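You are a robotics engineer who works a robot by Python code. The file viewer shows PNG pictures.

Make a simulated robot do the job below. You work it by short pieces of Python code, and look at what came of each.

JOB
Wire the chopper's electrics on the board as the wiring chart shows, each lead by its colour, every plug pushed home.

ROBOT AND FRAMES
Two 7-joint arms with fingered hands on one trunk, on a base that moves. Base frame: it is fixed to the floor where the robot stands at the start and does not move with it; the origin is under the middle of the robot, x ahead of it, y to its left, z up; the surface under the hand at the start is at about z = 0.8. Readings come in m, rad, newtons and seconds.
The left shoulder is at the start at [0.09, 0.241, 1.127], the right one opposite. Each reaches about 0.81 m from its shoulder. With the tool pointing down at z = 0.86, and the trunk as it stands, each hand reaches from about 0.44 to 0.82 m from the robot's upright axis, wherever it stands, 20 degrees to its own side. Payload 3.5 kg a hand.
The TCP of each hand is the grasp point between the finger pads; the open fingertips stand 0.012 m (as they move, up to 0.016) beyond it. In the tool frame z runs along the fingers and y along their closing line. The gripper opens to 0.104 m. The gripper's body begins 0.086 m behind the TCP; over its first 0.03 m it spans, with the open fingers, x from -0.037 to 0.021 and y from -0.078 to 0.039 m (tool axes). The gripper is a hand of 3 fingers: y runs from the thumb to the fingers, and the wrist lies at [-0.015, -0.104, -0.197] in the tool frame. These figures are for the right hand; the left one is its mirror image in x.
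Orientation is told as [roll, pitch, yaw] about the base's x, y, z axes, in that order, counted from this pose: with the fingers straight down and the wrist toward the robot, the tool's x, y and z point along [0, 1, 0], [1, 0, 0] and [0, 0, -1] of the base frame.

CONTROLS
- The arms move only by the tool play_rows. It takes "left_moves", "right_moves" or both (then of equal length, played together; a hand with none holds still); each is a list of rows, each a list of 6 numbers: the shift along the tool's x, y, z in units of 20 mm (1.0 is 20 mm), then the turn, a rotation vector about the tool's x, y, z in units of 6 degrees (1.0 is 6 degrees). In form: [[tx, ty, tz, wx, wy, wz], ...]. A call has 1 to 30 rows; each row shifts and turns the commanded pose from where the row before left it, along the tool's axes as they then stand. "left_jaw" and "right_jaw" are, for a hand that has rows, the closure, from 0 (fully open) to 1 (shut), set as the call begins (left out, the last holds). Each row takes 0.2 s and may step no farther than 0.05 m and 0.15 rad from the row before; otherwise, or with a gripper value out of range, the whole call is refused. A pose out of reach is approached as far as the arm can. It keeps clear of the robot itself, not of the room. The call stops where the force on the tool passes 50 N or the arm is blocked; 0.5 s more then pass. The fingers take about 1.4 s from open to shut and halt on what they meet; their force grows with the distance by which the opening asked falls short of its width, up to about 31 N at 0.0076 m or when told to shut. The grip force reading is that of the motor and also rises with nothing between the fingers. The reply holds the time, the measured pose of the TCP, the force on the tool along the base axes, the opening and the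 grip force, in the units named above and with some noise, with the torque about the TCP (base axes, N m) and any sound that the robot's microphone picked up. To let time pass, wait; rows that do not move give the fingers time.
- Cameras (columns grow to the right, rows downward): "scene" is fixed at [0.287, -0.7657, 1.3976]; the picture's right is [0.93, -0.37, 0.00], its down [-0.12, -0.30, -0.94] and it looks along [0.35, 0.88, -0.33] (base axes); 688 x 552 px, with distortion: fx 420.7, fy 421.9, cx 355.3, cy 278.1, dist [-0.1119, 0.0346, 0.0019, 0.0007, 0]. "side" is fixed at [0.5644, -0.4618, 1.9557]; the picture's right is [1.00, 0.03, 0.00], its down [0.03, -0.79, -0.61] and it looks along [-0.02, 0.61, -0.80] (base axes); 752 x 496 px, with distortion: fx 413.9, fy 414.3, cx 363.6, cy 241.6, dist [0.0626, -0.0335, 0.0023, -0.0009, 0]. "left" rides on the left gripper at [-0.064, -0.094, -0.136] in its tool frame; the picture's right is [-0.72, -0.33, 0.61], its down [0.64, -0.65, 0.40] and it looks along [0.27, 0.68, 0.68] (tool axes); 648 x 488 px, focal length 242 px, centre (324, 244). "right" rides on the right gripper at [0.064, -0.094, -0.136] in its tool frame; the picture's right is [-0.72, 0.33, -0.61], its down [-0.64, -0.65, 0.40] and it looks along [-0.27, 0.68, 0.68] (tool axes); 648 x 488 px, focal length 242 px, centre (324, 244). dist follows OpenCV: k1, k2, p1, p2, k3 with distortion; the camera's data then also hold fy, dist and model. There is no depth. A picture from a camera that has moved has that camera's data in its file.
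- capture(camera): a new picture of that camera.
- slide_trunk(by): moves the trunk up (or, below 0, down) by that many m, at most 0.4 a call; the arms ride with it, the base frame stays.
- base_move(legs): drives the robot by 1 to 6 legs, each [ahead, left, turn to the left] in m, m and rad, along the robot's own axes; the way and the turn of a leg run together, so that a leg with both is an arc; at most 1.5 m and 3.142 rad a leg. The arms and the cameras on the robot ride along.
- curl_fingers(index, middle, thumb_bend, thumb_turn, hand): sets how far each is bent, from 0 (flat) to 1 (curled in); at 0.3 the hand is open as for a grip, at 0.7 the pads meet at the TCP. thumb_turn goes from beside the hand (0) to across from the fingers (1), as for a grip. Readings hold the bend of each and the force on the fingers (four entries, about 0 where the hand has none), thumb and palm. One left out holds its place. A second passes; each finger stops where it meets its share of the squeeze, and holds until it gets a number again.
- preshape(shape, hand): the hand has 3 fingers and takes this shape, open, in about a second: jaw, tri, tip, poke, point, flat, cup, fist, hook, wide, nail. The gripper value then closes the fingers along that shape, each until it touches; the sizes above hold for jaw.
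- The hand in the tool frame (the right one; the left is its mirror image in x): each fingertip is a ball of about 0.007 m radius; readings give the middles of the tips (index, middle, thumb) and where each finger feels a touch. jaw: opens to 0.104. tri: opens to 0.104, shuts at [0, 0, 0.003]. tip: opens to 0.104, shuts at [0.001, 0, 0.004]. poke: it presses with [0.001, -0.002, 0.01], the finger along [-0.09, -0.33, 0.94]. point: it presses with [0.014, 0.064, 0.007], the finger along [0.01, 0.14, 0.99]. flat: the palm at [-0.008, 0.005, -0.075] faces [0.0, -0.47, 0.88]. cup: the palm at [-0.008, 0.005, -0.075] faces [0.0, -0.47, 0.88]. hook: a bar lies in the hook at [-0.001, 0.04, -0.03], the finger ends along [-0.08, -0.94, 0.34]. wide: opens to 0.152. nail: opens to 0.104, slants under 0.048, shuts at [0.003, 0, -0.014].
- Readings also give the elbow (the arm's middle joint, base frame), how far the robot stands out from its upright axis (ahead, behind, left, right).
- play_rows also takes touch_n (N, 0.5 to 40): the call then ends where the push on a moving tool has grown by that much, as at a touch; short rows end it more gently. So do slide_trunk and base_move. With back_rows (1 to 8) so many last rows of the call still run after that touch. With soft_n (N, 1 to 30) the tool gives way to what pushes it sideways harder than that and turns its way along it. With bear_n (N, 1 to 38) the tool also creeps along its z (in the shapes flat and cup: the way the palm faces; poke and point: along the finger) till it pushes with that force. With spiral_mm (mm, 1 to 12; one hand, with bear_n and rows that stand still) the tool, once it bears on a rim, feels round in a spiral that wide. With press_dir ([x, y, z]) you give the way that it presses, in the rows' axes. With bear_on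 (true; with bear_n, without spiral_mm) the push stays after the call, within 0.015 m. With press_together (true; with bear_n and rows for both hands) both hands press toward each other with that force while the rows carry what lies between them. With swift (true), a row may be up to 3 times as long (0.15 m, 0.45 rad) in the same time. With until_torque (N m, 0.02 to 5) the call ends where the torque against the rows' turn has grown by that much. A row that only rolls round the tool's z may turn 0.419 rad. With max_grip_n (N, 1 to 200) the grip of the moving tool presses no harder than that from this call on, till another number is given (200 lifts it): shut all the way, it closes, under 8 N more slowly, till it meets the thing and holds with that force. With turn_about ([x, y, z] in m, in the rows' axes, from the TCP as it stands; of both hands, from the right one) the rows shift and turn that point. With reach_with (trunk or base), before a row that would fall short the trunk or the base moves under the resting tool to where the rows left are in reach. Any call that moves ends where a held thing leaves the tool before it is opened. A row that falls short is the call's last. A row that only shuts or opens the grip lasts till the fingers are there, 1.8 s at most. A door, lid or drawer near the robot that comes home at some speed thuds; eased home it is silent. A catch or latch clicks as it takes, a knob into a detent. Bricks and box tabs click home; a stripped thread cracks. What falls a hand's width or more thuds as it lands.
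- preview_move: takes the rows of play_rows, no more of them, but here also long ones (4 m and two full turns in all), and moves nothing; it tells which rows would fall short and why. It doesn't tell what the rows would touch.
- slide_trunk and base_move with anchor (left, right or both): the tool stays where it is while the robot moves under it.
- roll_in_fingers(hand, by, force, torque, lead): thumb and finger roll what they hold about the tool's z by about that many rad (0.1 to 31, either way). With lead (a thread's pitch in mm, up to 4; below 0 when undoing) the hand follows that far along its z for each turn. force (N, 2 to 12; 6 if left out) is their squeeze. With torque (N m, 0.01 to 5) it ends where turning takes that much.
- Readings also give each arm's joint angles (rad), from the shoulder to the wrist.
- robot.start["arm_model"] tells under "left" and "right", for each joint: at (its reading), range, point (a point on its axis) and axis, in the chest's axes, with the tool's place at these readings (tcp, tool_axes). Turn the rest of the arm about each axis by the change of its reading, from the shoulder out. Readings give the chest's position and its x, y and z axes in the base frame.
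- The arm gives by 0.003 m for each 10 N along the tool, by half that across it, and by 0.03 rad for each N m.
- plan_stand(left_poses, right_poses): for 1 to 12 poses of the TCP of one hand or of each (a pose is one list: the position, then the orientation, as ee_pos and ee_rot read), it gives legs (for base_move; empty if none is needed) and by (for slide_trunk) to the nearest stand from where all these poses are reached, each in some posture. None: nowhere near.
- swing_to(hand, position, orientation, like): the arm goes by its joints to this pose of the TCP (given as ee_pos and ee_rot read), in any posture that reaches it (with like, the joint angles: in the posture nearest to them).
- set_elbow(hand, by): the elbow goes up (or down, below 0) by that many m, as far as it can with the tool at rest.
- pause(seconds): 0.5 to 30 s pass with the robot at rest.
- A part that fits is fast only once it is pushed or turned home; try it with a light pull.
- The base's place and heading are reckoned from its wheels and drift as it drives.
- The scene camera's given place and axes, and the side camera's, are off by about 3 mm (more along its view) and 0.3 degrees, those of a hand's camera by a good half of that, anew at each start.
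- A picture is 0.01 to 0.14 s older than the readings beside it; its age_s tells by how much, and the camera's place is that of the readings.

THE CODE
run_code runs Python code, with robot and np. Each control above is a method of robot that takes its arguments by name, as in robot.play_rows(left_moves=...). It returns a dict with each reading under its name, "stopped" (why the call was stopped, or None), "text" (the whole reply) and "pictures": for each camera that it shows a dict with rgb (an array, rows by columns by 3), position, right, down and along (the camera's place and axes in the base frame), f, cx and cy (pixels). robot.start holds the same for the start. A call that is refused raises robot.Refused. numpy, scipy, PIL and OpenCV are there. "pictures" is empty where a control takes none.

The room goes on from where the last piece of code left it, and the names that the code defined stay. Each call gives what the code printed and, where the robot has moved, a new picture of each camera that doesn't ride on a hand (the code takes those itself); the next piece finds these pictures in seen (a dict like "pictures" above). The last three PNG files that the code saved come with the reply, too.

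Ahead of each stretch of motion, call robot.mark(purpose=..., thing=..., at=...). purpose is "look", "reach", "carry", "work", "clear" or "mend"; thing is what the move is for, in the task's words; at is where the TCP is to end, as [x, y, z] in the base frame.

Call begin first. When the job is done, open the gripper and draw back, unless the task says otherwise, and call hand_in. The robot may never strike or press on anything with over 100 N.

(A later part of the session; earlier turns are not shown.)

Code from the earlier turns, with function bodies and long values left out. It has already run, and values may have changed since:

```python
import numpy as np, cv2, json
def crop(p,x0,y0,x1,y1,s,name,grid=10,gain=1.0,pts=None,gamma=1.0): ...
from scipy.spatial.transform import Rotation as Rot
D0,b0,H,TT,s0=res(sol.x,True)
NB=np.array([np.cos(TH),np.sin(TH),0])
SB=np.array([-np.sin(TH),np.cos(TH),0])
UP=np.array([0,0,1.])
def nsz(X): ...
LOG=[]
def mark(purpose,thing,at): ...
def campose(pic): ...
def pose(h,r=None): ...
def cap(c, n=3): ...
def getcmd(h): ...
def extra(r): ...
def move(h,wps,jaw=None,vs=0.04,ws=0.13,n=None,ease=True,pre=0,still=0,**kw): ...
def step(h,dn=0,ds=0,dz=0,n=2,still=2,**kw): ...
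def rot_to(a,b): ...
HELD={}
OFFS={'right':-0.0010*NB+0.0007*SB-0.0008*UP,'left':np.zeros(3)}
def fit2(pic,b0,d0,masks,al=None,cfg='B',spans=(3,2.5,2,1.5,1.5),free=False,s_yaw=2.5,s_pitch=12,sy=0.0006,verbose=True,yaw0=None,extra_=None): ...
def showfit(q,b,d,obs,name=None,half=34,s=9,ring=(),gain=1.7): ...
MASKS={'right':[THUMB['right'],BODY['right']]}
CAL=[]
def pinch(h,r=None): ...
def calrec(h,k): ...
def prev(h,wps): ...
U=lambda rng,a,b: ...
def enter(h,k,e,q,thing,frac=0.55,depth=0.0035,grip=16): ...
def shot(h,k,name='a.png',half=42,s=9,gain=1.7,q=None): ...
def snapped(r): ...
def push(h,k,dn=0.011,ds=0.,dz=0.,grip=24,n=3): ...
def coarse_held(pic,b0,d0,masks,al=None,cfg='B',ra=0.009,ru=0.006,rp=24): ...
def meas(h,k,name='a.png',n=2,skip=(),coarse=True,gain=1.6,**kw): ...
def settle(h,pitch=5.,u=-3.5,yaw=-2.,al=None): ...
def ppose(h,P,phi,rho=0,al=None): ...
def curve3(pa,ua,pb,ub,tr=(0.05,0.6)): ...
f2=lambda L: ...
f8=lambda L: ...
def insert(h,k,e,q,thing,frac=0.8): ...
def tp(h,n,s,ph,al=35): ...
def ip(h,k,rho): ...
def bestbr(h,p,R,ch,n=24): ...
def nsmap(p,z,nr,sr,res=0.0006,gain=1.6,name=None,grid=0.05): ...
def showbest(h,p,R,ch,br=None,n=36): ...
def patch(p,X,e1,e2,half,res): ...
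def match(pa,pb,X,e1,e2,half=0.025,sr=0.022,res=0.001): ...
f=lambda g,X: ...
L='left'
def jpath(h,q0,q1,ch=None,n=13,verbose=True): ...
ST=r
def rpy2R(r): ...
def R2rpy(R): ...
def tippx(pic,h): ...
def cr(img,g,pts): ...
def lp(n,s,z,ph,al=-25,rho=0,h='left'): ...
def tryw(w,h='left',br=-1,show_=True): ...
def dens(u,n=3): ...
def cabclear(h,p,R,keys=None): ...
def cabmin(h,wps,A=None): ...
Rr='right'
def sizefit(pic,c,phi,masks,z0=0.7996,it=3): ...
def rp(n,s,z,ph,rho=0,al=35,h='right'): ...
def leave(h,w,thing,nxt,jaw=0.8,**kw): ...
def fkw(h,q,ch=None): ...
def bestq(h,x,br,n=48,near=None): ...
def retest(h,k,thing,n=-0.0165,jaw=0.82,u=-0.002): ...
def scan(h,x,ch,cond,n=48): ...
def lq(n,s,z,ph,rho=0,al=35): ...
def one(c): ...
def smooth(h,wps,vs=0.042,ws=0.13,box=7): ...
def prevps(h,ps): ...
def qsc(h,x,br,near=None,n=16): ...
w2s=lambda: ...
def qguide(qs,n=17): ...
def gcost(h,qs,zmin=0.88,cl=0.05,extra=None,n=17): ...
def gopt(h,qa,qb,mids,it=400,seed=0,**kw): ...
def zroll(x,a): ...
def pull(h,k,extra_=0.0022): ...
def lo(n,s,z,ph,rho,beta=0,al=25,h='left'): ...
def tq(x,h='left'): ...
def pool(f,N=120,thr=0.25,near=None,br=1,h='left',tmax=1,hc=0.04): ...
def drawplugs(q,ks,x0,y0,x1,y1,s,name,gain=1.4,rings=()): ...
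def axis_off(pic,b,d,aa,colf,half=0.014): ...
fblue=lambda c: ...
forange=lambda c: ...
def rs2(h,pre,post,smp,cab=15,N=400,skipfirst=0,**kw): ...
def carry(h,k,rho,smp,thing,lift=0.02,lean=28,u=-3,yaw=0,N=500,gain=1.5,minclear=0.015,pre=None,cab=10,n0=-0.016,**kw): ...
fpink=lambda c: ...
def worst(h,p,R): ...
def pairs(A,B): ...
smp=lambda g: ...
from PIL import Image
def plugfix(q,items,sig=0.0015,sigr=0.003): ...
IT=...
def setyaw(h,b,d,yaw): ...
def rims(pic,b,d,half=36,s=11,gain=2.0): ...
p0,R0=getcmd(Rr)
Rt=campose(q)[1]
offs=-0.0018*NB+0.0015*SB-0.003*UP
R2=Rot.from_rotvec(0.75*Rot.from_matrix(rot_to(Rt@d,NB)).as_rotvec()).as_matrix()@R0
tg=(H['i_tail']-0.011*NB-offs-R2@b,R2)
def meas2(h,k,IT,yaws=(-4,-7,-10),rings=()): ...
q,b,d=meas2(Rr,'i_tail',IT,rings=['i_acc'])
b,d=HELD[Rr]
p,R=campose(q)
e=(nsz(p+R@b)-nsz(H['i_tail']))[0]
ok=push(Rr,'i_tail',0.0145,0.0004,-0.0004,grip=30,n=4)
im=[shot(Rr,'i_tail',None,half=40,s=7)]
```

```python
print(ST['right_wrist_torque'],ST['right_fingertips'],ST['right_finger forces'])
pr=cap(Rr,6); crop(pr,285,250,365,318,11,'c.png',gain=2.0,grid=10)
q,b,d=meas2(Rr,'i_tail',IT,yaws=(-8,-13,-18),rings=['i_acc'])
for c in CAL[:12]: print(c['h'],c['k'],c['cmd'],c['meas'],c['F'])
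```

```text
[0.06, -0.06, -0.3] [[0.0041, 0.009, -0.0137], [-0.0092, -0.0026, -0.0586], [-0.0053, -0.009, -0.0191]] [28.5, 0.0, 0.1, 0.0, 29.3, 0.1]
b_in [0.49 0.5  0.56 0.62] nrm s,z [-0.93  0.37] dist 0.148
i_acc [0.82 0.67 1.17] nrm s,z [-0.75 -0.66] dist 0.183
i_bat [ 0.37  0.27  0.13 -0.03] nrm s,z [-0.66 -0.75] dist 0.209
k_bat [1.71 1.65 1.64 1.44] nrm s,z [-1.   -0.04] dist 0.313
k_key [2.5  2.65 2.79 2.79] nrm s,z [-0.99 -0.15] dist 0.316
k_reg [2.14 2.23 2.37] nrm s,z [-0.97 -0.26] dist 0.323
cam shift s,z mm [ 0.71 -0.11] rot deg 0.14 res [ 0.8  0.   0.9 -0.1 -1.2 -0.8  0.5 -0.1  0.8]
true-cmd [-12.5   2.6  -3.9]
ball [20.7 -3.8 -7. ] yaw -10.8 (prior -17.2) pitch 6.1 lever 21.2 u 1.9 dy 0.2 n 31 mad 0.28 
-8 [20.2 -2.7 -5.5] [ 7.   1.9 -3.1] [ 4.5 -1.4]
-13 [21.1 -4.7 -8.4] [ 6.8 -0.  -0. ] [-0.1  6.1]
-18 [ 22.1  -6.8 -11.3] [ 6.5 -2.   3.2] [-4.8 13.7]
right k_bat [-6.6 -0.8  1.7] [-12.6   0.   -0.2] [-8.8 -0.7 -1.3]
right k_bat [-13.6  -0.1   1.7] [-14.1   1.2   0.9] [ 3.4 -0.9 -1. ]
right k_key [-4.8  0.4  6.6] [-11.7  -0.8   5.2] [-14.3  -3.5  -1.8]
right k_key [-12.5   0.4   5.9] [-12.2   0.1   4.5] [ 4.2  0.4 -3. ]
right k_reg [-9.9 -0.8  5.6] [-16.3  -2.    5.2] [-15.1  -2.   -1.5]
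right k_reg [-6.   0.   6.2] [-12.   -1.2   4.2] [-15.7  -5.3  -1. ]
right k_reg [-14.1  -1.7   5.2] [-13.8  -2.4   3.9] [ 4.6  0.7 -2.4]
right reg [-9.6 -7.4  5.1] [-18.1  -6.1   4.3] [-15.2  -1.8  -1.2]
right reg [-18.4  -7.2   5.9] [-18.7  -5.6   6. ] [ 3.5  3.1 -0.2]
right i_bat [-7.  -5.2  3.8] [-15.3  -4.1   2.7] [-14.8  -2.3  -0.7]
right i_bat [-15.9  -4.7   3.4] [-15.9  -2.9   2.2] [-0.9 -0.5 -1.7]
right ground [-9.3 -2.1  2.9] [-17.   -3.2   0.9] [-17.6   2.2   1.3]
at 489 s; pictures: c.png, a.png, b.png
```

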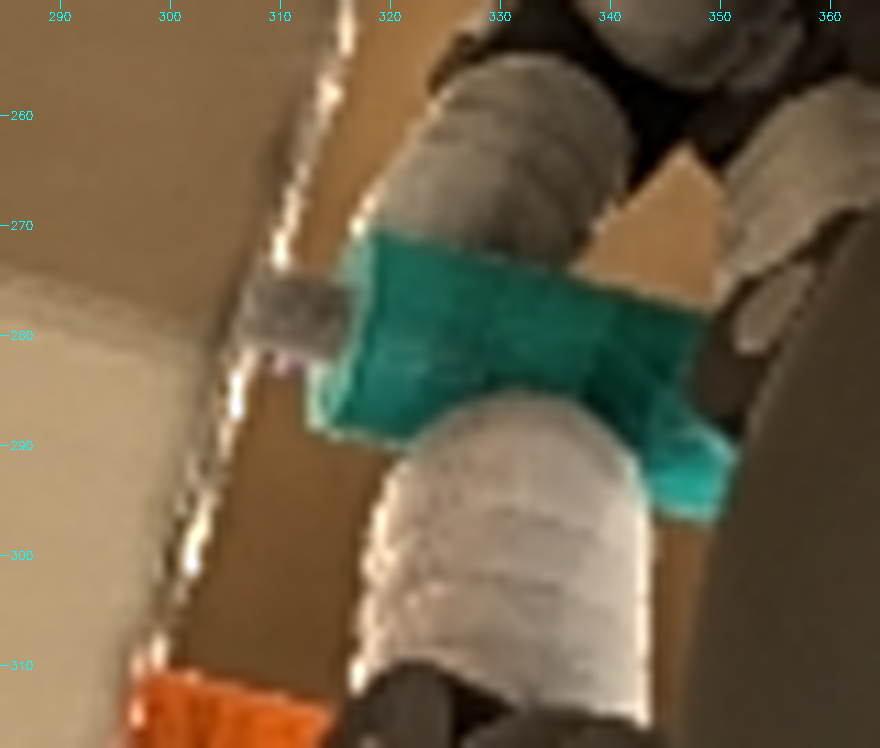

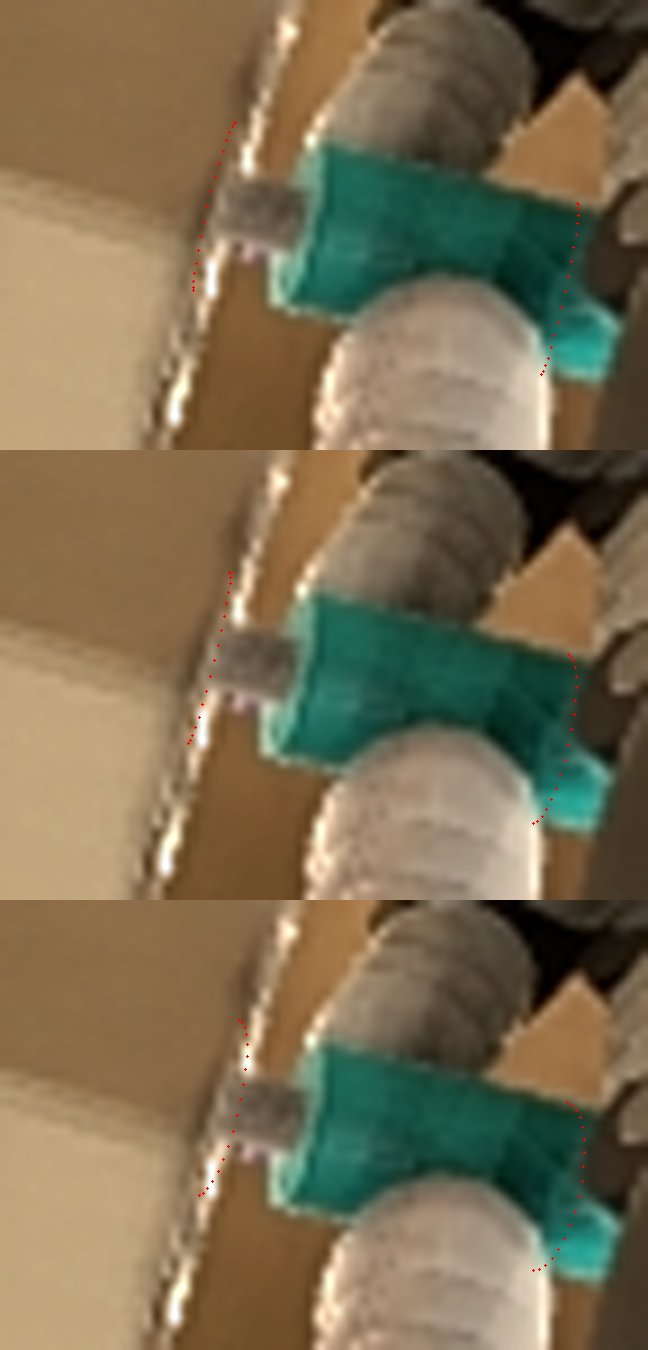

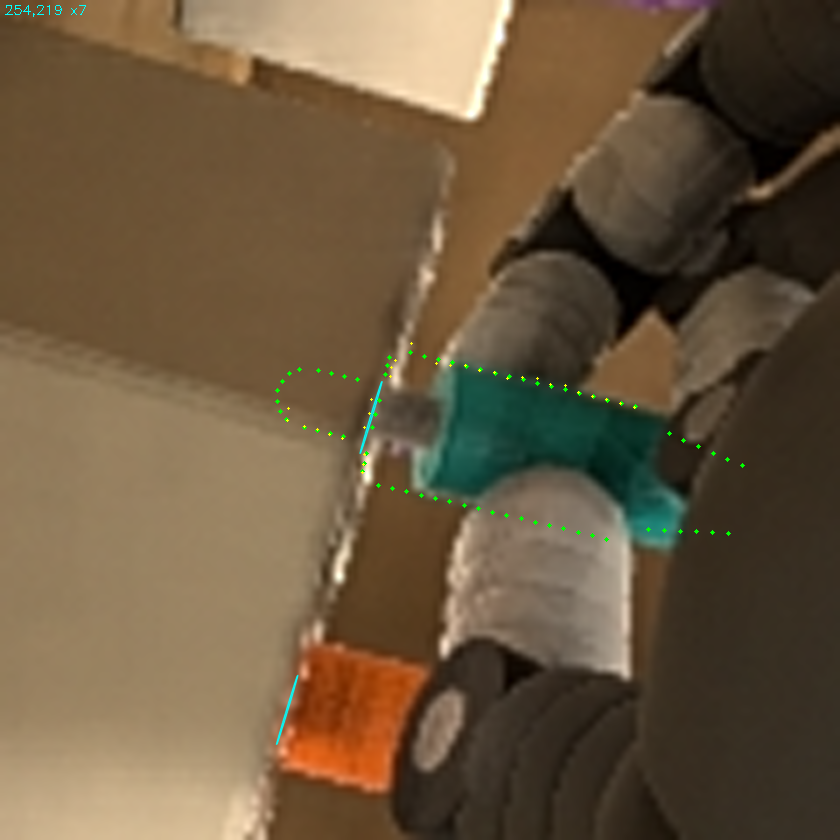

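```python
p0,R0=getcmd(Rr); pm,Rm=pose(Rr)[:2]; bt=Rm.T@(H['i_tail']+0.001*NB-(pm+0.5*OFFS[Rr]+0.0007*SB)); print('ball in tool',bt*1e3)
ax=np.cos(np.radians(10))*NB+np.sin(np.radians(-3))*SB+np.sin(np.radians(9.5))*UP; ax/=np.linalg.norm(ax)
R2=Rot.from_rotvec(0.5*Rot.from_matrix(rot_to(ax,NB)).as_rotvec()).as_matrix()@R0
tg=(p0+R0@bt-R2@bt+0.0045*NB-0.0006*SB-0.0005*UP,R2)
print('now',worst(Rr,pm,Rm),'after snap',worst(Rr,H['i_tail']+0.005*NB-R2@bt,R2),prev(Rr,[tg])[1])
mark('work','teal lead',tg[0]); r=move(Rr,[tg],n=2,ease=False,max_grip_n=200); calrec(Rr,'i_tail'); print(snapped(r),ST['right_fingertips'],ST['right_finger forces'])
pr=cap(Rr,4); crop(pr,285,250,365,318,11,'a.png',gain=2.0,grid=10)
```

```text
ball in tool [ 16.04939815  -3.87027118 -11.00649655]
now [(9, 2.8, [-0.011, 0.24, 1.063]), (11, 2.9, [-0.01, 0.237, 1.053]), (12, 10.6, [-0.015, 0.216, 1.009])] after snap [(9, -2.3, [-0.006, 0.241, 1.063]), (11, -1.6, [-0.006, 0.237, 1.053]), (10, 4.3, [-0.013, 0.23, 1.077])] every row is in reach
t 490.1 right pos [0.6638, 0.238, 1.0254] F(n,s,z) [-24.9  -0.8  -6. ] w 0.0051 gf 30.9 touch [[2.4, 6.5, -13.6], None, [-3.5, -4.1, -18.0]] []
{'h': 'right', 'k': 'i_tail', 'cmd': array([ 0.1, -1.7,  1.6]), 'meas': array([-11.8,   2.2,  -2.3]), 'F': array([-24.9,  -0.8,  -6. ])}
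False [[0.0041, 0.009, -0.0137], [-0.0092, -0.0026, -0.0586], [-0.0051, -0.0081, -0.0191]] [29.6, 0.0, 0.0, 0.0, 29.2, 0.0]
at 490 s; pictures: scene, side, a.png
```

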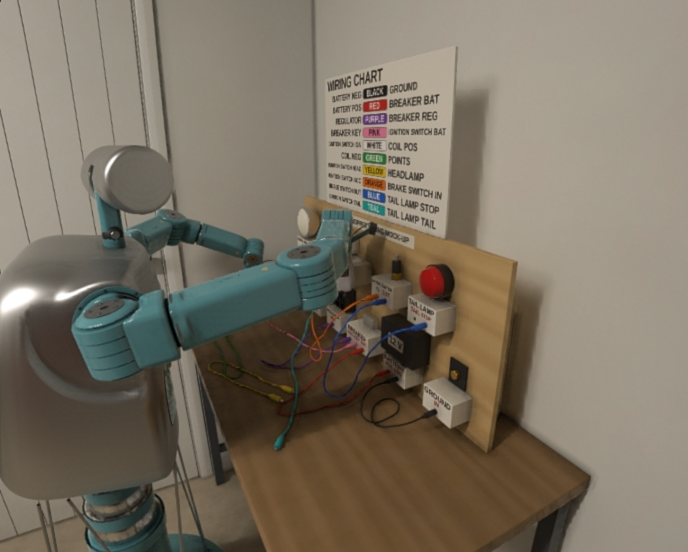

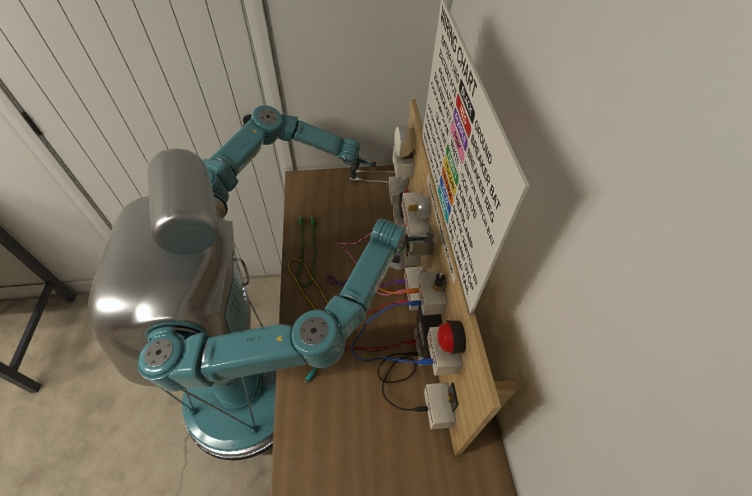

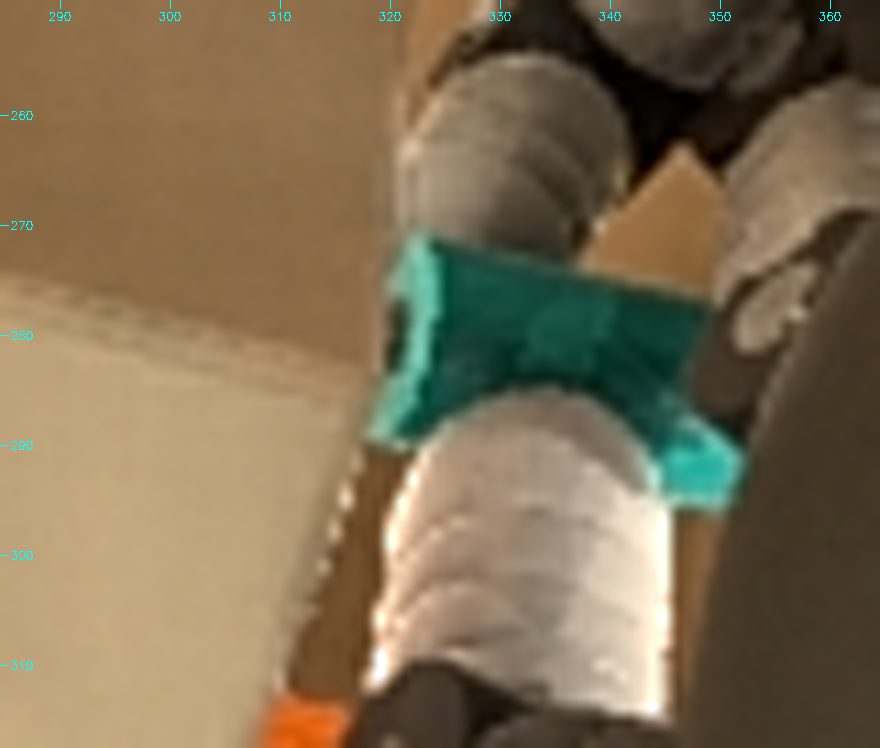

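```python
def fn(l,h): f=np.array(l[h+'_ft_force']); return np.array([f@NB,f@SB,f[2]]).round(1)
for i,l in enumerate(LOG):
    ex=extra(l)
    big=max(abs(fn(l,Rr)[0]),abs(fn(l,L)[0]))>6
    if ex or big:
        h=Rr if abs(fn(l,Rr)[0])>abs(fn(l,L)[0]) else L
        print(i,round(l['time'],1),h,fn(l,h),'gf',l[h+'_finger_force'],l[h+'_shape'],np.round(np.array(l[h+'_fingertips'])[[0,2]]*1e3,1).tolist(),ex)
```

```text
1 8.4 right [0.5 0.  0.9] gf 0.1 tip [[0.3, 22.9, 4.1], [-0.2, -23.9, 2.3]] ["stopped in row 10 (right hand): the force on the tool changed by as much as was asked; the commanded pose now lies on the row's line, as far along as the tool got"]
2 12.5 left [-0.8 -1.1  0.3] gf 0.2 jaw [[-6.2, 57.7, 3.3], [-0.1, -59.5, 1.6]] ['stopped in row 5 (right hand): the held thing left the tool; the commanded pose is now the measured one']
4 15.2 left [-0.4  0.   0.1] gf 0.1 jaw [[-6.2, 57.7, 3.3], [-0.1, -59.5, 1.6]] ["stopped in row 4 (right hand): the force on the tool changed by as much as was asked; the commanded pose now lies on the row's line, as far along as the tool got"]
8 33.6 right [-0.8  0.2  0.6] gf 11.6 tip [[1.1, 8.4, 4.0], [1.9, -13.0, 2.7]] ["stopped in row 7 (right hand): the force on the tool changed by as much as was asked; the commanded pose now lies on the row's line, as far along as the tool got"]
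9 35.5 right [-5.8 -2.2  3.4] gf 18.0 tip [[1.1, 8.4, 4.0], [-0.9, -11.4, 2.8]] ["stopped in row 6 (right hand): the force on the tool changed by as much as was asked; the commanded pose now lies on the row's line, as far along as the tool got"]
11 37.6 right [-6.1 -2.8  3.8] gf 23.8 tip [[2.0, 3.3, 3.6], [1.7, -6.1, 0.6]] []
15 46.5 right [-11.    0.8   0. ] gf 17.9 tip [[1.1, 11.0, 3.9], [-2.5, -9.1, 1.8]] []
16 47.7 right [-16.    1.5   0. ] gf 17.6 tip [[1.1, 11.0, 3.9], [-2.7, -9.0, 2.3]] []
17 49.0 right [-11.3   2.7  -0.6] gf 17.7 tip [[1.1, 11.0, 3.9], [-6.5, -8.5, 1.9]] []
26 67.9 right [-2.4 -0.3 -0.5] gf 10.3 tip [[1.4, 8.7, 3.5], [-0.2, -13.2, 2.1]] ["stopped in row 10 (right hand): the force on the tool changed by as much as was asked; the commanded pose now lies on the row's line, as far along as the tool got"]
27 69.1 right [ 0.9  1.  -0.2] gf 9.7 tip [[1.1, 8.4, 3.8], [0.9, -13.5, 2.6]] ["stopped in row 3 (right hand): the force on the tool changed by as much as was asked; the commanded pose now lies on the row's line, as far along as the tool got"]
31 73.4 right [-6.3  0.1 -0.2] gf 9.8 tip [[0.6, 10.6, 4.4], [-1.5, -10.6, 1.6]] []
32 74.3 right [-9.1 -0.  -0.7] gf 10.0 tip [[1.5, 11.5, 3.1], [-2.0, -11.2, 1.4]] []
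33 75.2 right [-9.2  1.7 -1.2] gf 9.7 tip [[1.5, 11.5, 3.1], [-1.2, -10.6, 1.7]] []
34 76.5 right [-6.4  2.2  0. ] gf 14.1 tip [[1.4, 5.1, 1.5], [-2.1, -3.4, -0.4]] []
35 78.8 right [-12.7  -1.1  -3. ] gf 31.1 tip [[2.9, -0.3, -0.3], [-7.2, 6.8, -4.3]] []
36 79.7 right [-16.4  -0.8  -0.7] gf 31.1 tip [[3.0, -2.5, -0.7], [-7.3, 8.7, -5.0]] []
37 80.6 right [-25.6  -2.5  -1.8] gf 31.0 tip [[3.0, -2.5, -0.7], [-7.4, 10.4, -5.4]] []
43 89.0 right [-7.6 -0.6  0.4] gf 15.1 tip [[1.9, 8.6, 4.9], [-1.3, -12.7, 2.6]] []
44 89.9 right [-8.3 -0.2 -0.8] gf 15.3 tip [[1.9, 8.6, 4.9], [-1.3, -12.7, 2.6]] []
45 90.8 right [-7.8 -0.3 -0.4] gf 15.3 tip [[1.7, 9.0, 3.9], [0.7, -13.2, 2.3]] ['heard: snap']
58 124.2 right [-15.7  -0.9  -0.5] gf 22.1 nail [[3.4, 8.4, -14.3], [0.8, -11.1, -16.6]] []
59 125.0 right [-8.8 -0.7 -1.3] gf 22.4 nail [[3.4, 8.4, -14.3], [1.0, -11.4, -16.3]] ['heard: snap']
66 145.1 right [-11.3  -0.9  -1.3] gf 17.9 nail [[3.7, 8.8, -13.5], [1.0, -13.1, -15.8]] []
67 145.8 right [-14.3  -3.5  -1.8] gf 24.0 nail [[3.7, 8.8, -13.5], [1.0, -13.1, -15.8]] ['heard: snap']
73 162.7 right [-7.2  0.5 -0.1] gf 15.6 nail [[3.5, 7.9, -13.3], [2.7, -12.8, -15.1]] []
74 164.1 right [-15.1  -2.   -1.5] gf 24.1 nail [[3.8, 9.8, -11.5], [0.9, -13.3, -14.8]] []
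75 164.8 right [-15.7  -5.2  -1. ] gf 30.1 nail [[2.9, 9.5, -12.4], [0.6, -12.8, -16.0]] ['heard: snap']
83 187.3 right [-15.2  -1.7  -1.2] gf 29.9 nail [[3.8, 6.7, -11.6], [3.1, -13.7, -12.8]] ['heard: snap']
97 230.7 right [-14.9  -2.2  -0.7] gf 30.2 nail [[3.7, 11.5, -12.9], [1.6, -11.6, -15.9]] ['heard: snap']
115 293.2 right [-17.6   2.2   1.3] gf 30.5 nail [[2.4, 10.2, -13.4], [1.3, -11.8, -15.8]] ['heard: snap']
123 315.1 right [-14.1  -0.2   3.9] gf 30.0 nail [[2.8, 9.1, -12.1], [4.7, -13.1, -14.9]] ['heard: snap']
142 380.8 right [-15.1  -2.3  -2. ] gf 30.0 nail [[4.0, 8.3, -13.7], [2.6, -11.1, -15.3]] ['heard: snap']
150 402.1 right [-18.8  -1.4  -0.5] gf 29.6 nail [[3.2, 10.4, -12.8], [1.8, -11.1, -16.5]] ['heard: snap']
160 435.8 left [-14.4  -1.9  -0.2] gf 30.0 nail [[-4.2, 9.7, -14.7], [-0.6, -11.0, -16.8]] ['heard: snap']
169 456.7 right [-15.3  -1.8  -2.4] gf 29.9 nail [[2.7, 9.6, -14.4], [0.4, -10.1, -16.9]] ['heard: snap']
176 480.7 right [-16.5   0.2  -1. ] gf 30.1 nail [[4.1, 8.6, -14.3], [-1.6, -10.4, -17.0]] []
177 481.4 right [-20.7  -3.4  -2.8] gf 29.4 nail [[3.5, 9.1, -13.7], [-1.6, -10.4, -17.0]] []
182 489.4 right [-22.7  -1.7  -3.2] gf 29.8 nail [[4.1, 9.0, -13.7], [-5.3, -9.0, -19.1]] []
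183 490.1 right [-24.9  -0.8  -6. ] gf 30.9 nail [[4.1, 9.0, -13.7], [-5.1, -8.1, -19.1]] []
at 490 s; pictures: none, as the robot has not moved
```

```python
for k,idx in(('bat_pos',list(range(12,19))+list(range(28,47))),('k_bat',range(56,61)),('k_key',range(64,69)),('k_reg',range(72,77)),('i_tail',range(174,len(LOG)))):
    print(k)
    for i in idx:
        l=LOG[i]; p,R=pose(Rr,l)[:2]; T_=np.array(l['right_fingertips']); P0=(T_[0]+T_[2])/2
        Rn=np.array([NB,SB,UP])@R
        print(' ',i,'pinch',((nsz(p+R@P0)-nsz(H[k]))[0]*1e3).round(1),'F',fn(l,Rr),'zaxis',Rn[:,2].round(3),'yaxis',Rn[:,1].round(3),'gf',l['right_finger_force'],extra(l)[:1] if 'snap' in str(extra(l)) else '')
```

```text
bat_pos
  12 pinch [-9.5 -5.5  8.6] F [-0.9 -2.9  3.2] zaxis [ 0.597  0.426 -0.68 ] yaxis [-0.077 -0.813 -0.577] gf 5.1 
  13 pinch [-19.1   2.3  -2.8] F [-0.2 -0.5  0.1] zaxis [ 0.594  0.427 -0.682] yaxis [-0.076 -0.814 -0.576] gf 0.1 
  14 pinch [-18.    0.8  -3.8] F [-6.  -0.   0.4] zaxis [ 0.592  0.427 -0.683] yaxis [-0.078 -0.814 -0.576] gf 17.9 
  15 pinch [-16.9  -0.2  -2.5] F [-11.    0.8   0. ] zaxis [ 0.59   0.427 -0.685] yaxis [-0.082 -0.813 -0.577] gf 17.9 
  16 pinch [-16.1   0.1  -4.7] F [-16.    1.5   0. ] zaxis [ 0.587  0.426 -0.688] yaxis [-0.083 -0.814 -0.575] gf 17.6 
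  17 pinch [-12.2  -0.2  -5. ] F [-11.3   2.7  -0.6] zaxis [ 0.586  0.429 -0.687] yaxis [-0.082 -0.813 -0.577] gf 17.7 
  18 pinch [-12.7   1.2  -4.2] F [-0.2  4.2 -1.2] zaxis [ 0.592  0.429 -0.683] yaxis [-0.078 -0.812 -0.578] gf 17.8 
  28 pinch [-28.7  -0.2  -2.9] F [-0.8  0.8 -0.2] zaxis [ 0.682  0.421 -0.598] yaxis [ 0.005 -0.821 -0.571] gf 0.0 
  29 pinch [-36.8  -2.   -1. ] F [ 0.6 -0.4  0.2] zaxis [ 0.682  0.422 -0.598] yaxis [ 0.005 -0.82  -0.572] gf 0.2 
  30 pinch [-32.2  -2.6  -1.1] F [0.3 0.4 0.3] zaxis [ 0.682  0.422 -0.598] yaxis [ 0.005 -0.82  -0.572] gf 7.4 
  31 pinch [-30.7  -2.8  -1. ] F [-6.3  0.1 -0.2] zaxis [ 0.681  0.421 -0.6  ] yaxis [ 0.003 -0.82  -0.572] gf 9.8 
  32 pinch [-27.9  -3.1  -0.2] F [-9.1 -0.  -0.7] zaxis [ 0.688  0.417 -0.594] yaxis [ 0.001 -0.819 -0.574] gf 10.0 
  33 pinch [-22.6  -2.2  -0.1] F [-9.2  1.7 -1.2] zaxis [ 0.685  0.421 -0.594] yaxis [ 0.003 -0.817 -0.576] gf 9.7 
  34 pinch [-24.5   0.7  -2.3] F [-6.4  2.2  0. ] zaxis [ 0.685  0.418 -0.596] yaxis [-0.001 -0.818 -0.575] gf 14.1 
  35 pinch [-25.4  -4.5  -6.9] F [-12.7  -1.1  -3. ] zaxis [ 0.681  0.417 -0.602] yaxis [-0.005 -0.819 -0.574] gf 31.1 
  36 pinch [-23.4  -5.8  -7.8] F [-16.4  -0.8  -0.7] zaxis [ 0.681  0.416 -0.602] yaxis [-0.005 -0.82  -0.572] gf 31.1 
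  37 pinch [-22.2  -7.6  -6.7] F [-25.6  -2.5  -1.8] zaxis [ 0.679  0.416 -0.605] yaxis [-0.007 -0.82  -0.572] gf 31.0 
  38 pinch [-28.5  -0.2  -2.6] F [-0.1  0.1  0.1] zaxis [ 0.691  0.417 -0.591] yaxis [ 0.004 -0.819 -0.574] gf 0.1 
  39 pinch [-20.8  -8.8   4.3] F [-0.3  0.  -0.4] zaxis [ 0.423  0.613 -0.667] yaxis [ 0.21  -0.783 -0.586] gf 0.1 
  40 pinch [-18.6  -8.3   3.3] F [ 0.3 -0.6 -0.3] zaxis [ 0.423  0.614 -0.667] yaxis [ 0.211 -0.782 -0.586] gf 9.7 
  41 pinch [-19.3  -1.8  -0. ] F [-1.9 -0.9  0.2] zaxis [ 0.684  0.395 -0.613] yaxis [-0.043 -0.817 -0.575] gf 9.8 
  42 pinch [-17.1   0.7   1.5] F [-3.2 -0.8 -0.2] zaxis [ 0.684  0.395 -0.613] yaxis [-0.043 -0.817 -0.575] gf 14.8 
  43 pinch [-15.9  -0.5   0.7] F [-7.6 -0.6  0.4] zaxis [ 0.682  0.395 -0.616] yaxis [-0.043 -0.819 -0.573] gf 15.1 
  44 pinch [-14.5  -1.2  -0.2] F [-8.3 -0.2 -0.8] zaxis [ 0.681  0.396 -0.615] yaxis [-0.042 -0.818 -0.574] gf 15.3 
  45 pinch [-10.9  -1.6   1.9] F [-7.8 -0.3 -0.4] zaxis [ 0.68   0.397 -0.616] yaxis [-0.042 -0.818 -0.574] gf 15.3 ['heard: snap']
  46 pinch [-12.   -0.4   3.9] F [ 3.6  1.1 -0.3] zaxis [ 0.686  0.395 -0.611] yaxis [-0.04  -0.818 -0.574] gf 9.6 
k_bat
  56 pinch [-21.5   1.1  -0.7] F [ 1.  -0.4  0.7] zaxis [ 0.497  0.472 -0.729] yaxis [-0.063 -0.818 -0.572] gf 6.4 
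  57 pinch [-18.7   0.2  -0.1] F [-3.5  0.1  0.5] zaxis [ 0.521  0.439 -0.732] yaxis [-0.117 -0.812 -0.571] gf 15.0 
  58 pinch [-15.5  -0.8  -0.8] F [-15.7  -0.9  -0.5] zaxis [ 0.519  0.441 -0.733] yaxis [-0.119 -0.812 -0.572] gf 22.1 
  59 pinch [-12.2  -0.3   0.9] F [-8.8 -0.7 -1.3] zaxis [ 0.522  0.44  -0.731] yaxis [-0.12  -0.811 -0.573] gf 22.4 ['heard: snap']
  60 pinch [-12.4   0.7   1. ] F [ 3.4 -0.9 -1. ] zaxis [ 0.522  0.44  -0.73 ] yaxis [-0.118 -0.811 -0.573] gf 12.3 
k_key
  64 pinch [-34.4  -2.7   1.3] F [-0.4  0.1 -0.4] zaxis [ 0.563 -0.348 -0.75 ] yaxis [-0.022 -0.913  0.407] gf 4.1 
  65 pinch [-21.7  -3.9   3.8] F [-2.8 -0.4 -0.1] zaxis [ 0.466 -0.375 -0.801] yaxis [-0.032 -0.912  0.409] gf 5.9 
  66 pinch [-16.6  -2.1   5.1] F [-11.3  -0.9  -1.3] zaxis [ 0.466 -0.375 -0.801] yaxis [-0.029 -0.911  0.41 ] gf 17.9 
  67 pinch [-11.6  -2.2   5.3] F [-14.3  -3.5  -1.8] zaxis [ 0.463 -0.376 -0.803] yaxis [-0.029 -0.912  0.41 ] gf 24.0 ['heard: snap']
  68 pinch [-12.5  -2.5   5.5] F [ 4.2  0.4 -3. ] zaxis [ 0.469 -0.372 -0.801] yaxis [-0.031 -0.913  0.406] gf 12.8 
k_reg
  72 pinch [-35.   -3.4   1. ] F [-0.7 -0.5  0.2] zaxis [ 0.507 -0.364 -0.781] yaxis [-0.026 -0.912  0.409] gf 4.9 
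  73 pinch [-24.2  -1.1   5.2] F [-7.2  0.5 -0.1] zaxis [ 0.477 -0.38  -0.793] yaxis [-0.05  -0.912  0.407] gf 15.6 
  74 pinch [-16.3  -2.8   5.5] F [-15.1  -2.   -1.5] zaxis [ 0.471 -0.384 -0.794] yaxis [-0.054 -0.911  0.409] gf 24.1 
  75 pinch [-12.9  -3.8   6.7] F [-15.7  -5.2  -1. ] zaxis [ 0.47  -0.384 -0.795] yaxis [-0.057 -0.912  0.407] gf 30.1 ['heard: snap']
  76 pinch [-13.7  -3.8   4.8] F [ 4.6  0.7 -2.4] zaxis [ 0.477 -0.382 -0.791] yaxis [-0.055 -0.912  0.407] gf 13.4 
i_tail
  174 pinch [-35.5  -1.2   2.4] F [-0.5  0.2  0.6] zaxis [ 0.477  0.804 -0.355] yaxis [ 0.001 -0.405 -0.914] gf 4.8 
  175 pinch [-22.1   2.3  -0.8] F [-3.4 -0.5 -0.4] zaxis [ 0.426  0.824 -0.373] yaxis [-0.025 -0.401 -0.916] gf 10.2 
  176 pinch [-16.9  -0.5  -0.3] F [-16.5   0.2  -1. ] zaxis [ 0.426  0.823 -0.375] yaxis [-0.027 -0.403 -0.915] gf 30.1 
  177 pinch [-15.7   2.1  -0.3] F [-20.7  -3.4  -2.8] zaxis [ 0.426  0.822 -0.377] yaxis [-0.031 -0.404 -0.914] gf 29.4 
  178 pinch [-25.7  -0.7   2.5] F [-0.2 -0.3 -0.5] zaxis [ 0.431  0.822 -0.373] yaxis [-0.027 -0.401 -0.916] gf 13.0 
  179 pinch [-21.9   1.5   4. ] F [-3.6  0.5 -1.6] zaxis [ 0.499  0.792 -0.352] yaxis [-0.005 -0.403 -0.915] gf 18.3 
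  180 pinch [-29.8   1.1   3. ] F [ 1.6 -1.  -0.5] zaxis [ 0.423  0.805 -0.415] yaxis [-0.122 -0.403 -0.907] gf 11.3 
  181 pinch [-19.6   0.9   0.4] F [-4.1  1.2 -2.1] zaxis [ 0.465  0.781 -0.417] yaxis [-0.129 -0.406 -0.905] gf 20.7 
  182 pinch [-15.2   1.9  -1.3] F [-22.7  -1.7  -3.2] zaxis [ 0.469  0.78  -0.414] yaxis [-0.133 -0.402 -0.906] gf 29.8 
  183 pinch [-10.9   2.1  -1.2] F [-24.9  -0.8  -6. ] zaxis [ 0.413  0.791 -0.452] yaxis [-0.197 -0.407 -0.892] gf 30.9
at 490 s; pictures: none, as the robot has not moved
```

```python
p1,R1=getcmd(Rr); pm,Rm=pose(Rr)[:2]; bt=Rm.T@(H['i_tail']+0.001*NB-(pm+0.5*OFFS[Rr]+0.0007*SB)); print('ball in tool',bt*1e3)
R2=R0  # orientation before the last turn
tg=(p1+R1@bt-R2@bt-0.0125*NB+0.0008*SB-0.0015*UP,R2)
mark('mend','teal lead',tg[0]); r=move(Rr,[tg],n=3,ease=False,max_grip_n=30); calrec(Rr,'i_tail'); print(snapped(r),ST['right_fingertips'],ST['right_finger forces'])
pr=cap(Rr,6); crop(pr,285,250,365,318,11,'a.png',gain=2.0,grid=10)
```

```text
ball in tool [ 13.08848124  -3.53187486 -14.83893409]
t 491.2 right pos [0.6624, 0.2368, 1.0257] F(n,s,z) [-3.9  1.3 -2.1] w 0.0047 gf 29.6 touch [[3.6, 5.7, -14.0], None, [-2.4, -4.5, -16.9]] []
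{'h': 'right', 'k': 'i_tail', 'cmd': array([-11.1,  -0.1,  -1. ]), 'meas': array([-14.5,   2.6,  -1.9]), 'F': array([-3.9,  1.3, -2.1])}
False [[0.0041, 0.009, -0.0137], [-0.0092, -0.0026, -0.0586], [-0.004, -0.0088, -0.0176]] [28.7, 0.0, 0.0, 0.1, 31.8, 0.0]
at 491 s; pictures: scene, side, a.png
```

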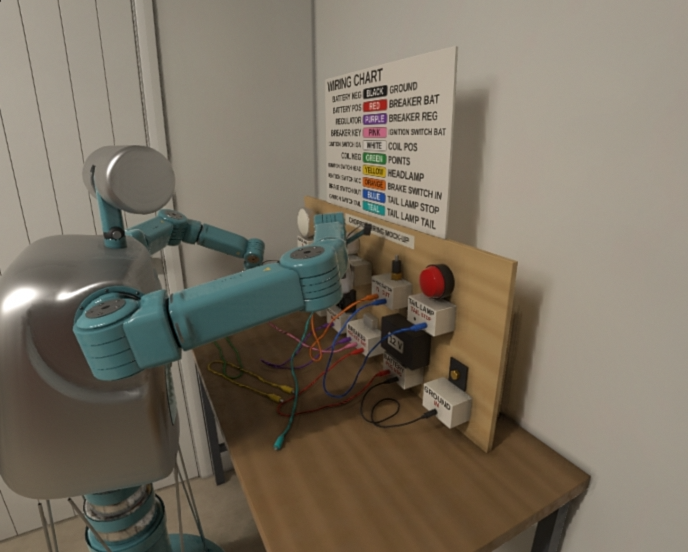

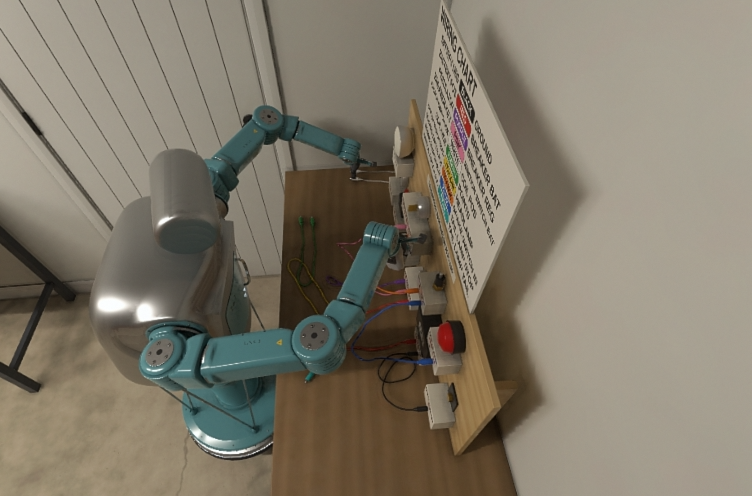

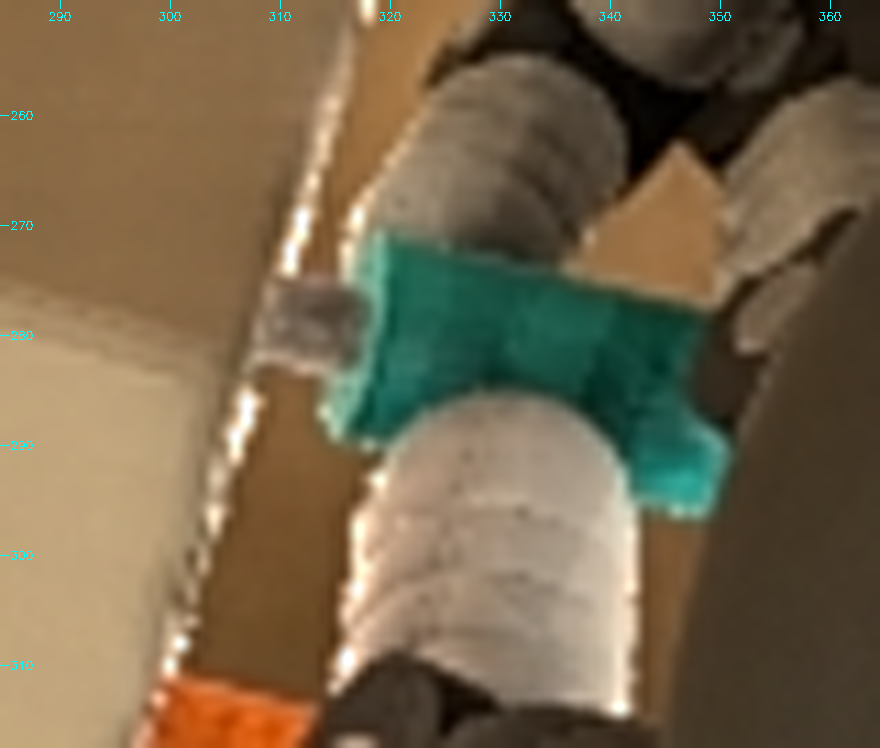

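```python
p1,R1=getcmd(Rr); mark('mend','teal lead',p1-0.007*NB)
r=step(Rr,dn=-0.007,ds=0.0005,dz=0.0,n=2,still=1,max_grip_n=12); calrec(Rr,'i_tail'); print(ST['right_fingertips'],ST['right_finger forces'])
pr=cap(Rr,6); crop(pr,285,250,365,318,11,'a.png',gain=2.0,grid=10)
```

```text
t 492.2 right pos [0.6561, 0.2332, 1.026] F(n,s,z) [-0.8 -0.5 -0.2] w 0.0048 gf 7.3 touch [[3.0, 5.8, -13.4], None, [-1.2, -6.2, -15.9]] []
{'h': 'right', 'k': 'i_tail', 'cmd': array([-17. ,   1.6,  -0.4]), 'meas': array([-18.8,   0.5,  -1.3]), 'F': array([-0.8, -0.5, -0.2])}
[[0.002, 0.0091, -0.0123], [-0.0092, -0.0026, -0.0586], [-0.001, -0.0112, -0.0165]] [14.2, 0.1, 0.0, 0.0, 14.2, 0.0]
at 493 s; pictures: scene, side, a.png
```

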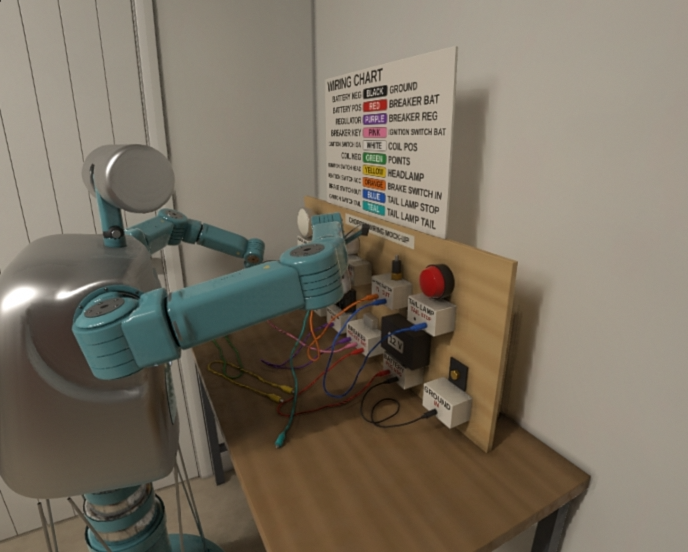

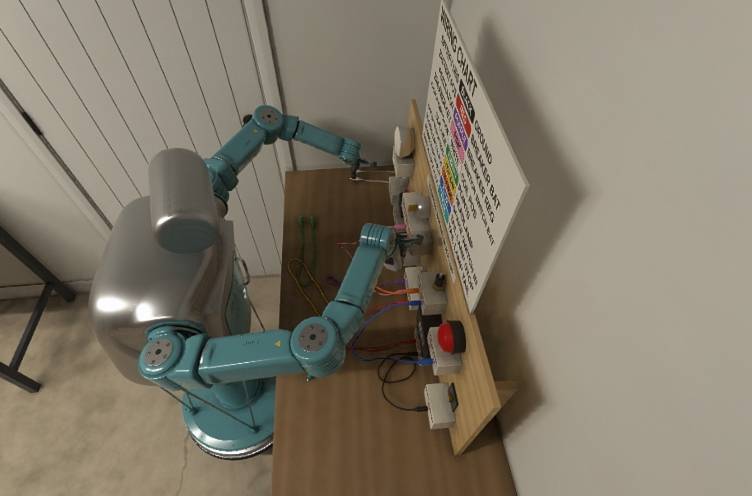

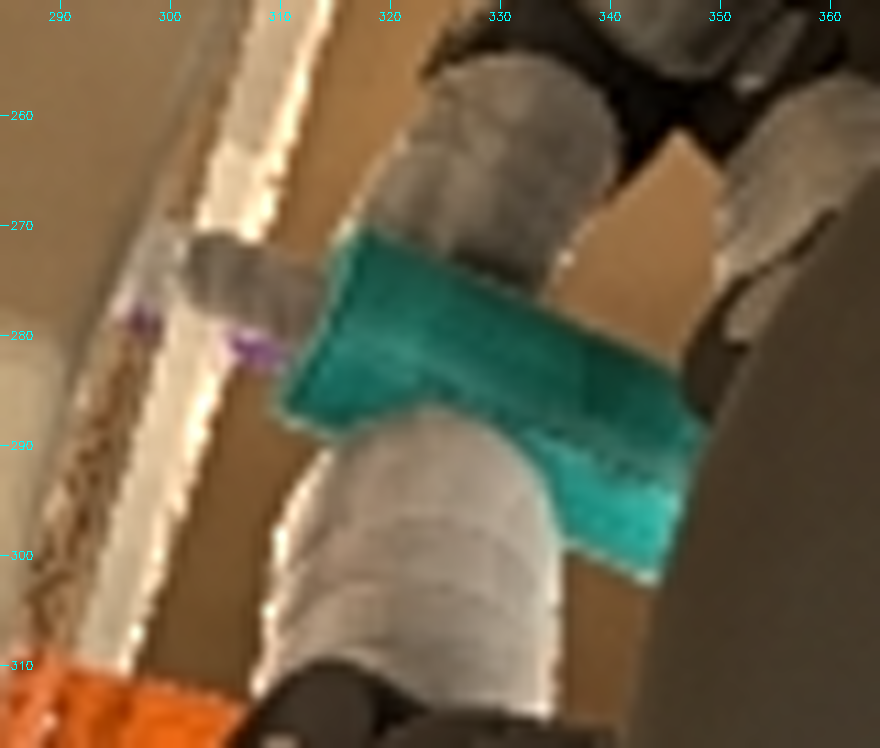

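```python
b,d=HELD[Rr]; P0=pinch(Rr); a=np.radians(20); d=np.array([np.cos(a),-0.13,np.sin(a)]); d/=np.linalg.norm(d); HELD[Rr]=(P0+0.0155*d+np.array([0,0.0005,-0.001]),d)
q,b,d=meas2(Rr,'i_tail',IT,yaws=(-4,-8,-12),rings=['i_acc'])
```

```text
b_in [0.78 0.64 0.64 0.53] nrm s,z [-0.93  0.36] dist 0.148
i_acc [0.36 0.42 0.9 ] nrm s,z [-0.75 -0.66] dist 0.185
i_bat [ 0.03 -0.32 -0.5  -0.5 ] nrm s,z [-0.66 -0.75] dist 0.211
k_bat [1.8  1.68 1.66 1.65] nrm s,z [-1.   -0.04] dist 0.313
k_key [2.48 2.67 2.8  3.03] nrm s,z [-0.99 -0.16] dist 0.317
k_reg [2.17 2.32 2.39] nrm s,z [-0.96 -0.26] dist 0.324
cam shift s,z mm [ 0.68 -0.54] rot deg 0.15 res [ 0.8  0.1  1.1 -0.2 -1.3 -0.9  0.5 -0.4  0.9]
true-cmd [-2.9  0.3 -1.6]
ball [17.  -1.1 -9.8] yaw -2.8 (prior -6.9) pitch 14.7 lever 15.6 u 0.8 dy 0.7 n 41 mad 0.27 
-4 [ 17.1  -1.5 -10.3] [-3.3 -2.7 -1.9] [-10.1   0.9]
-8 [ 17.8  -2.7 -11.9] [-3.4 -3.8 -0. ] [-13.6   7. ]
-12 [ 18.4  -4.  -13.7] [-3.5 -5.   2. ] [-17.   13.1]
at 493 s; pictures: a.png, b.png
```

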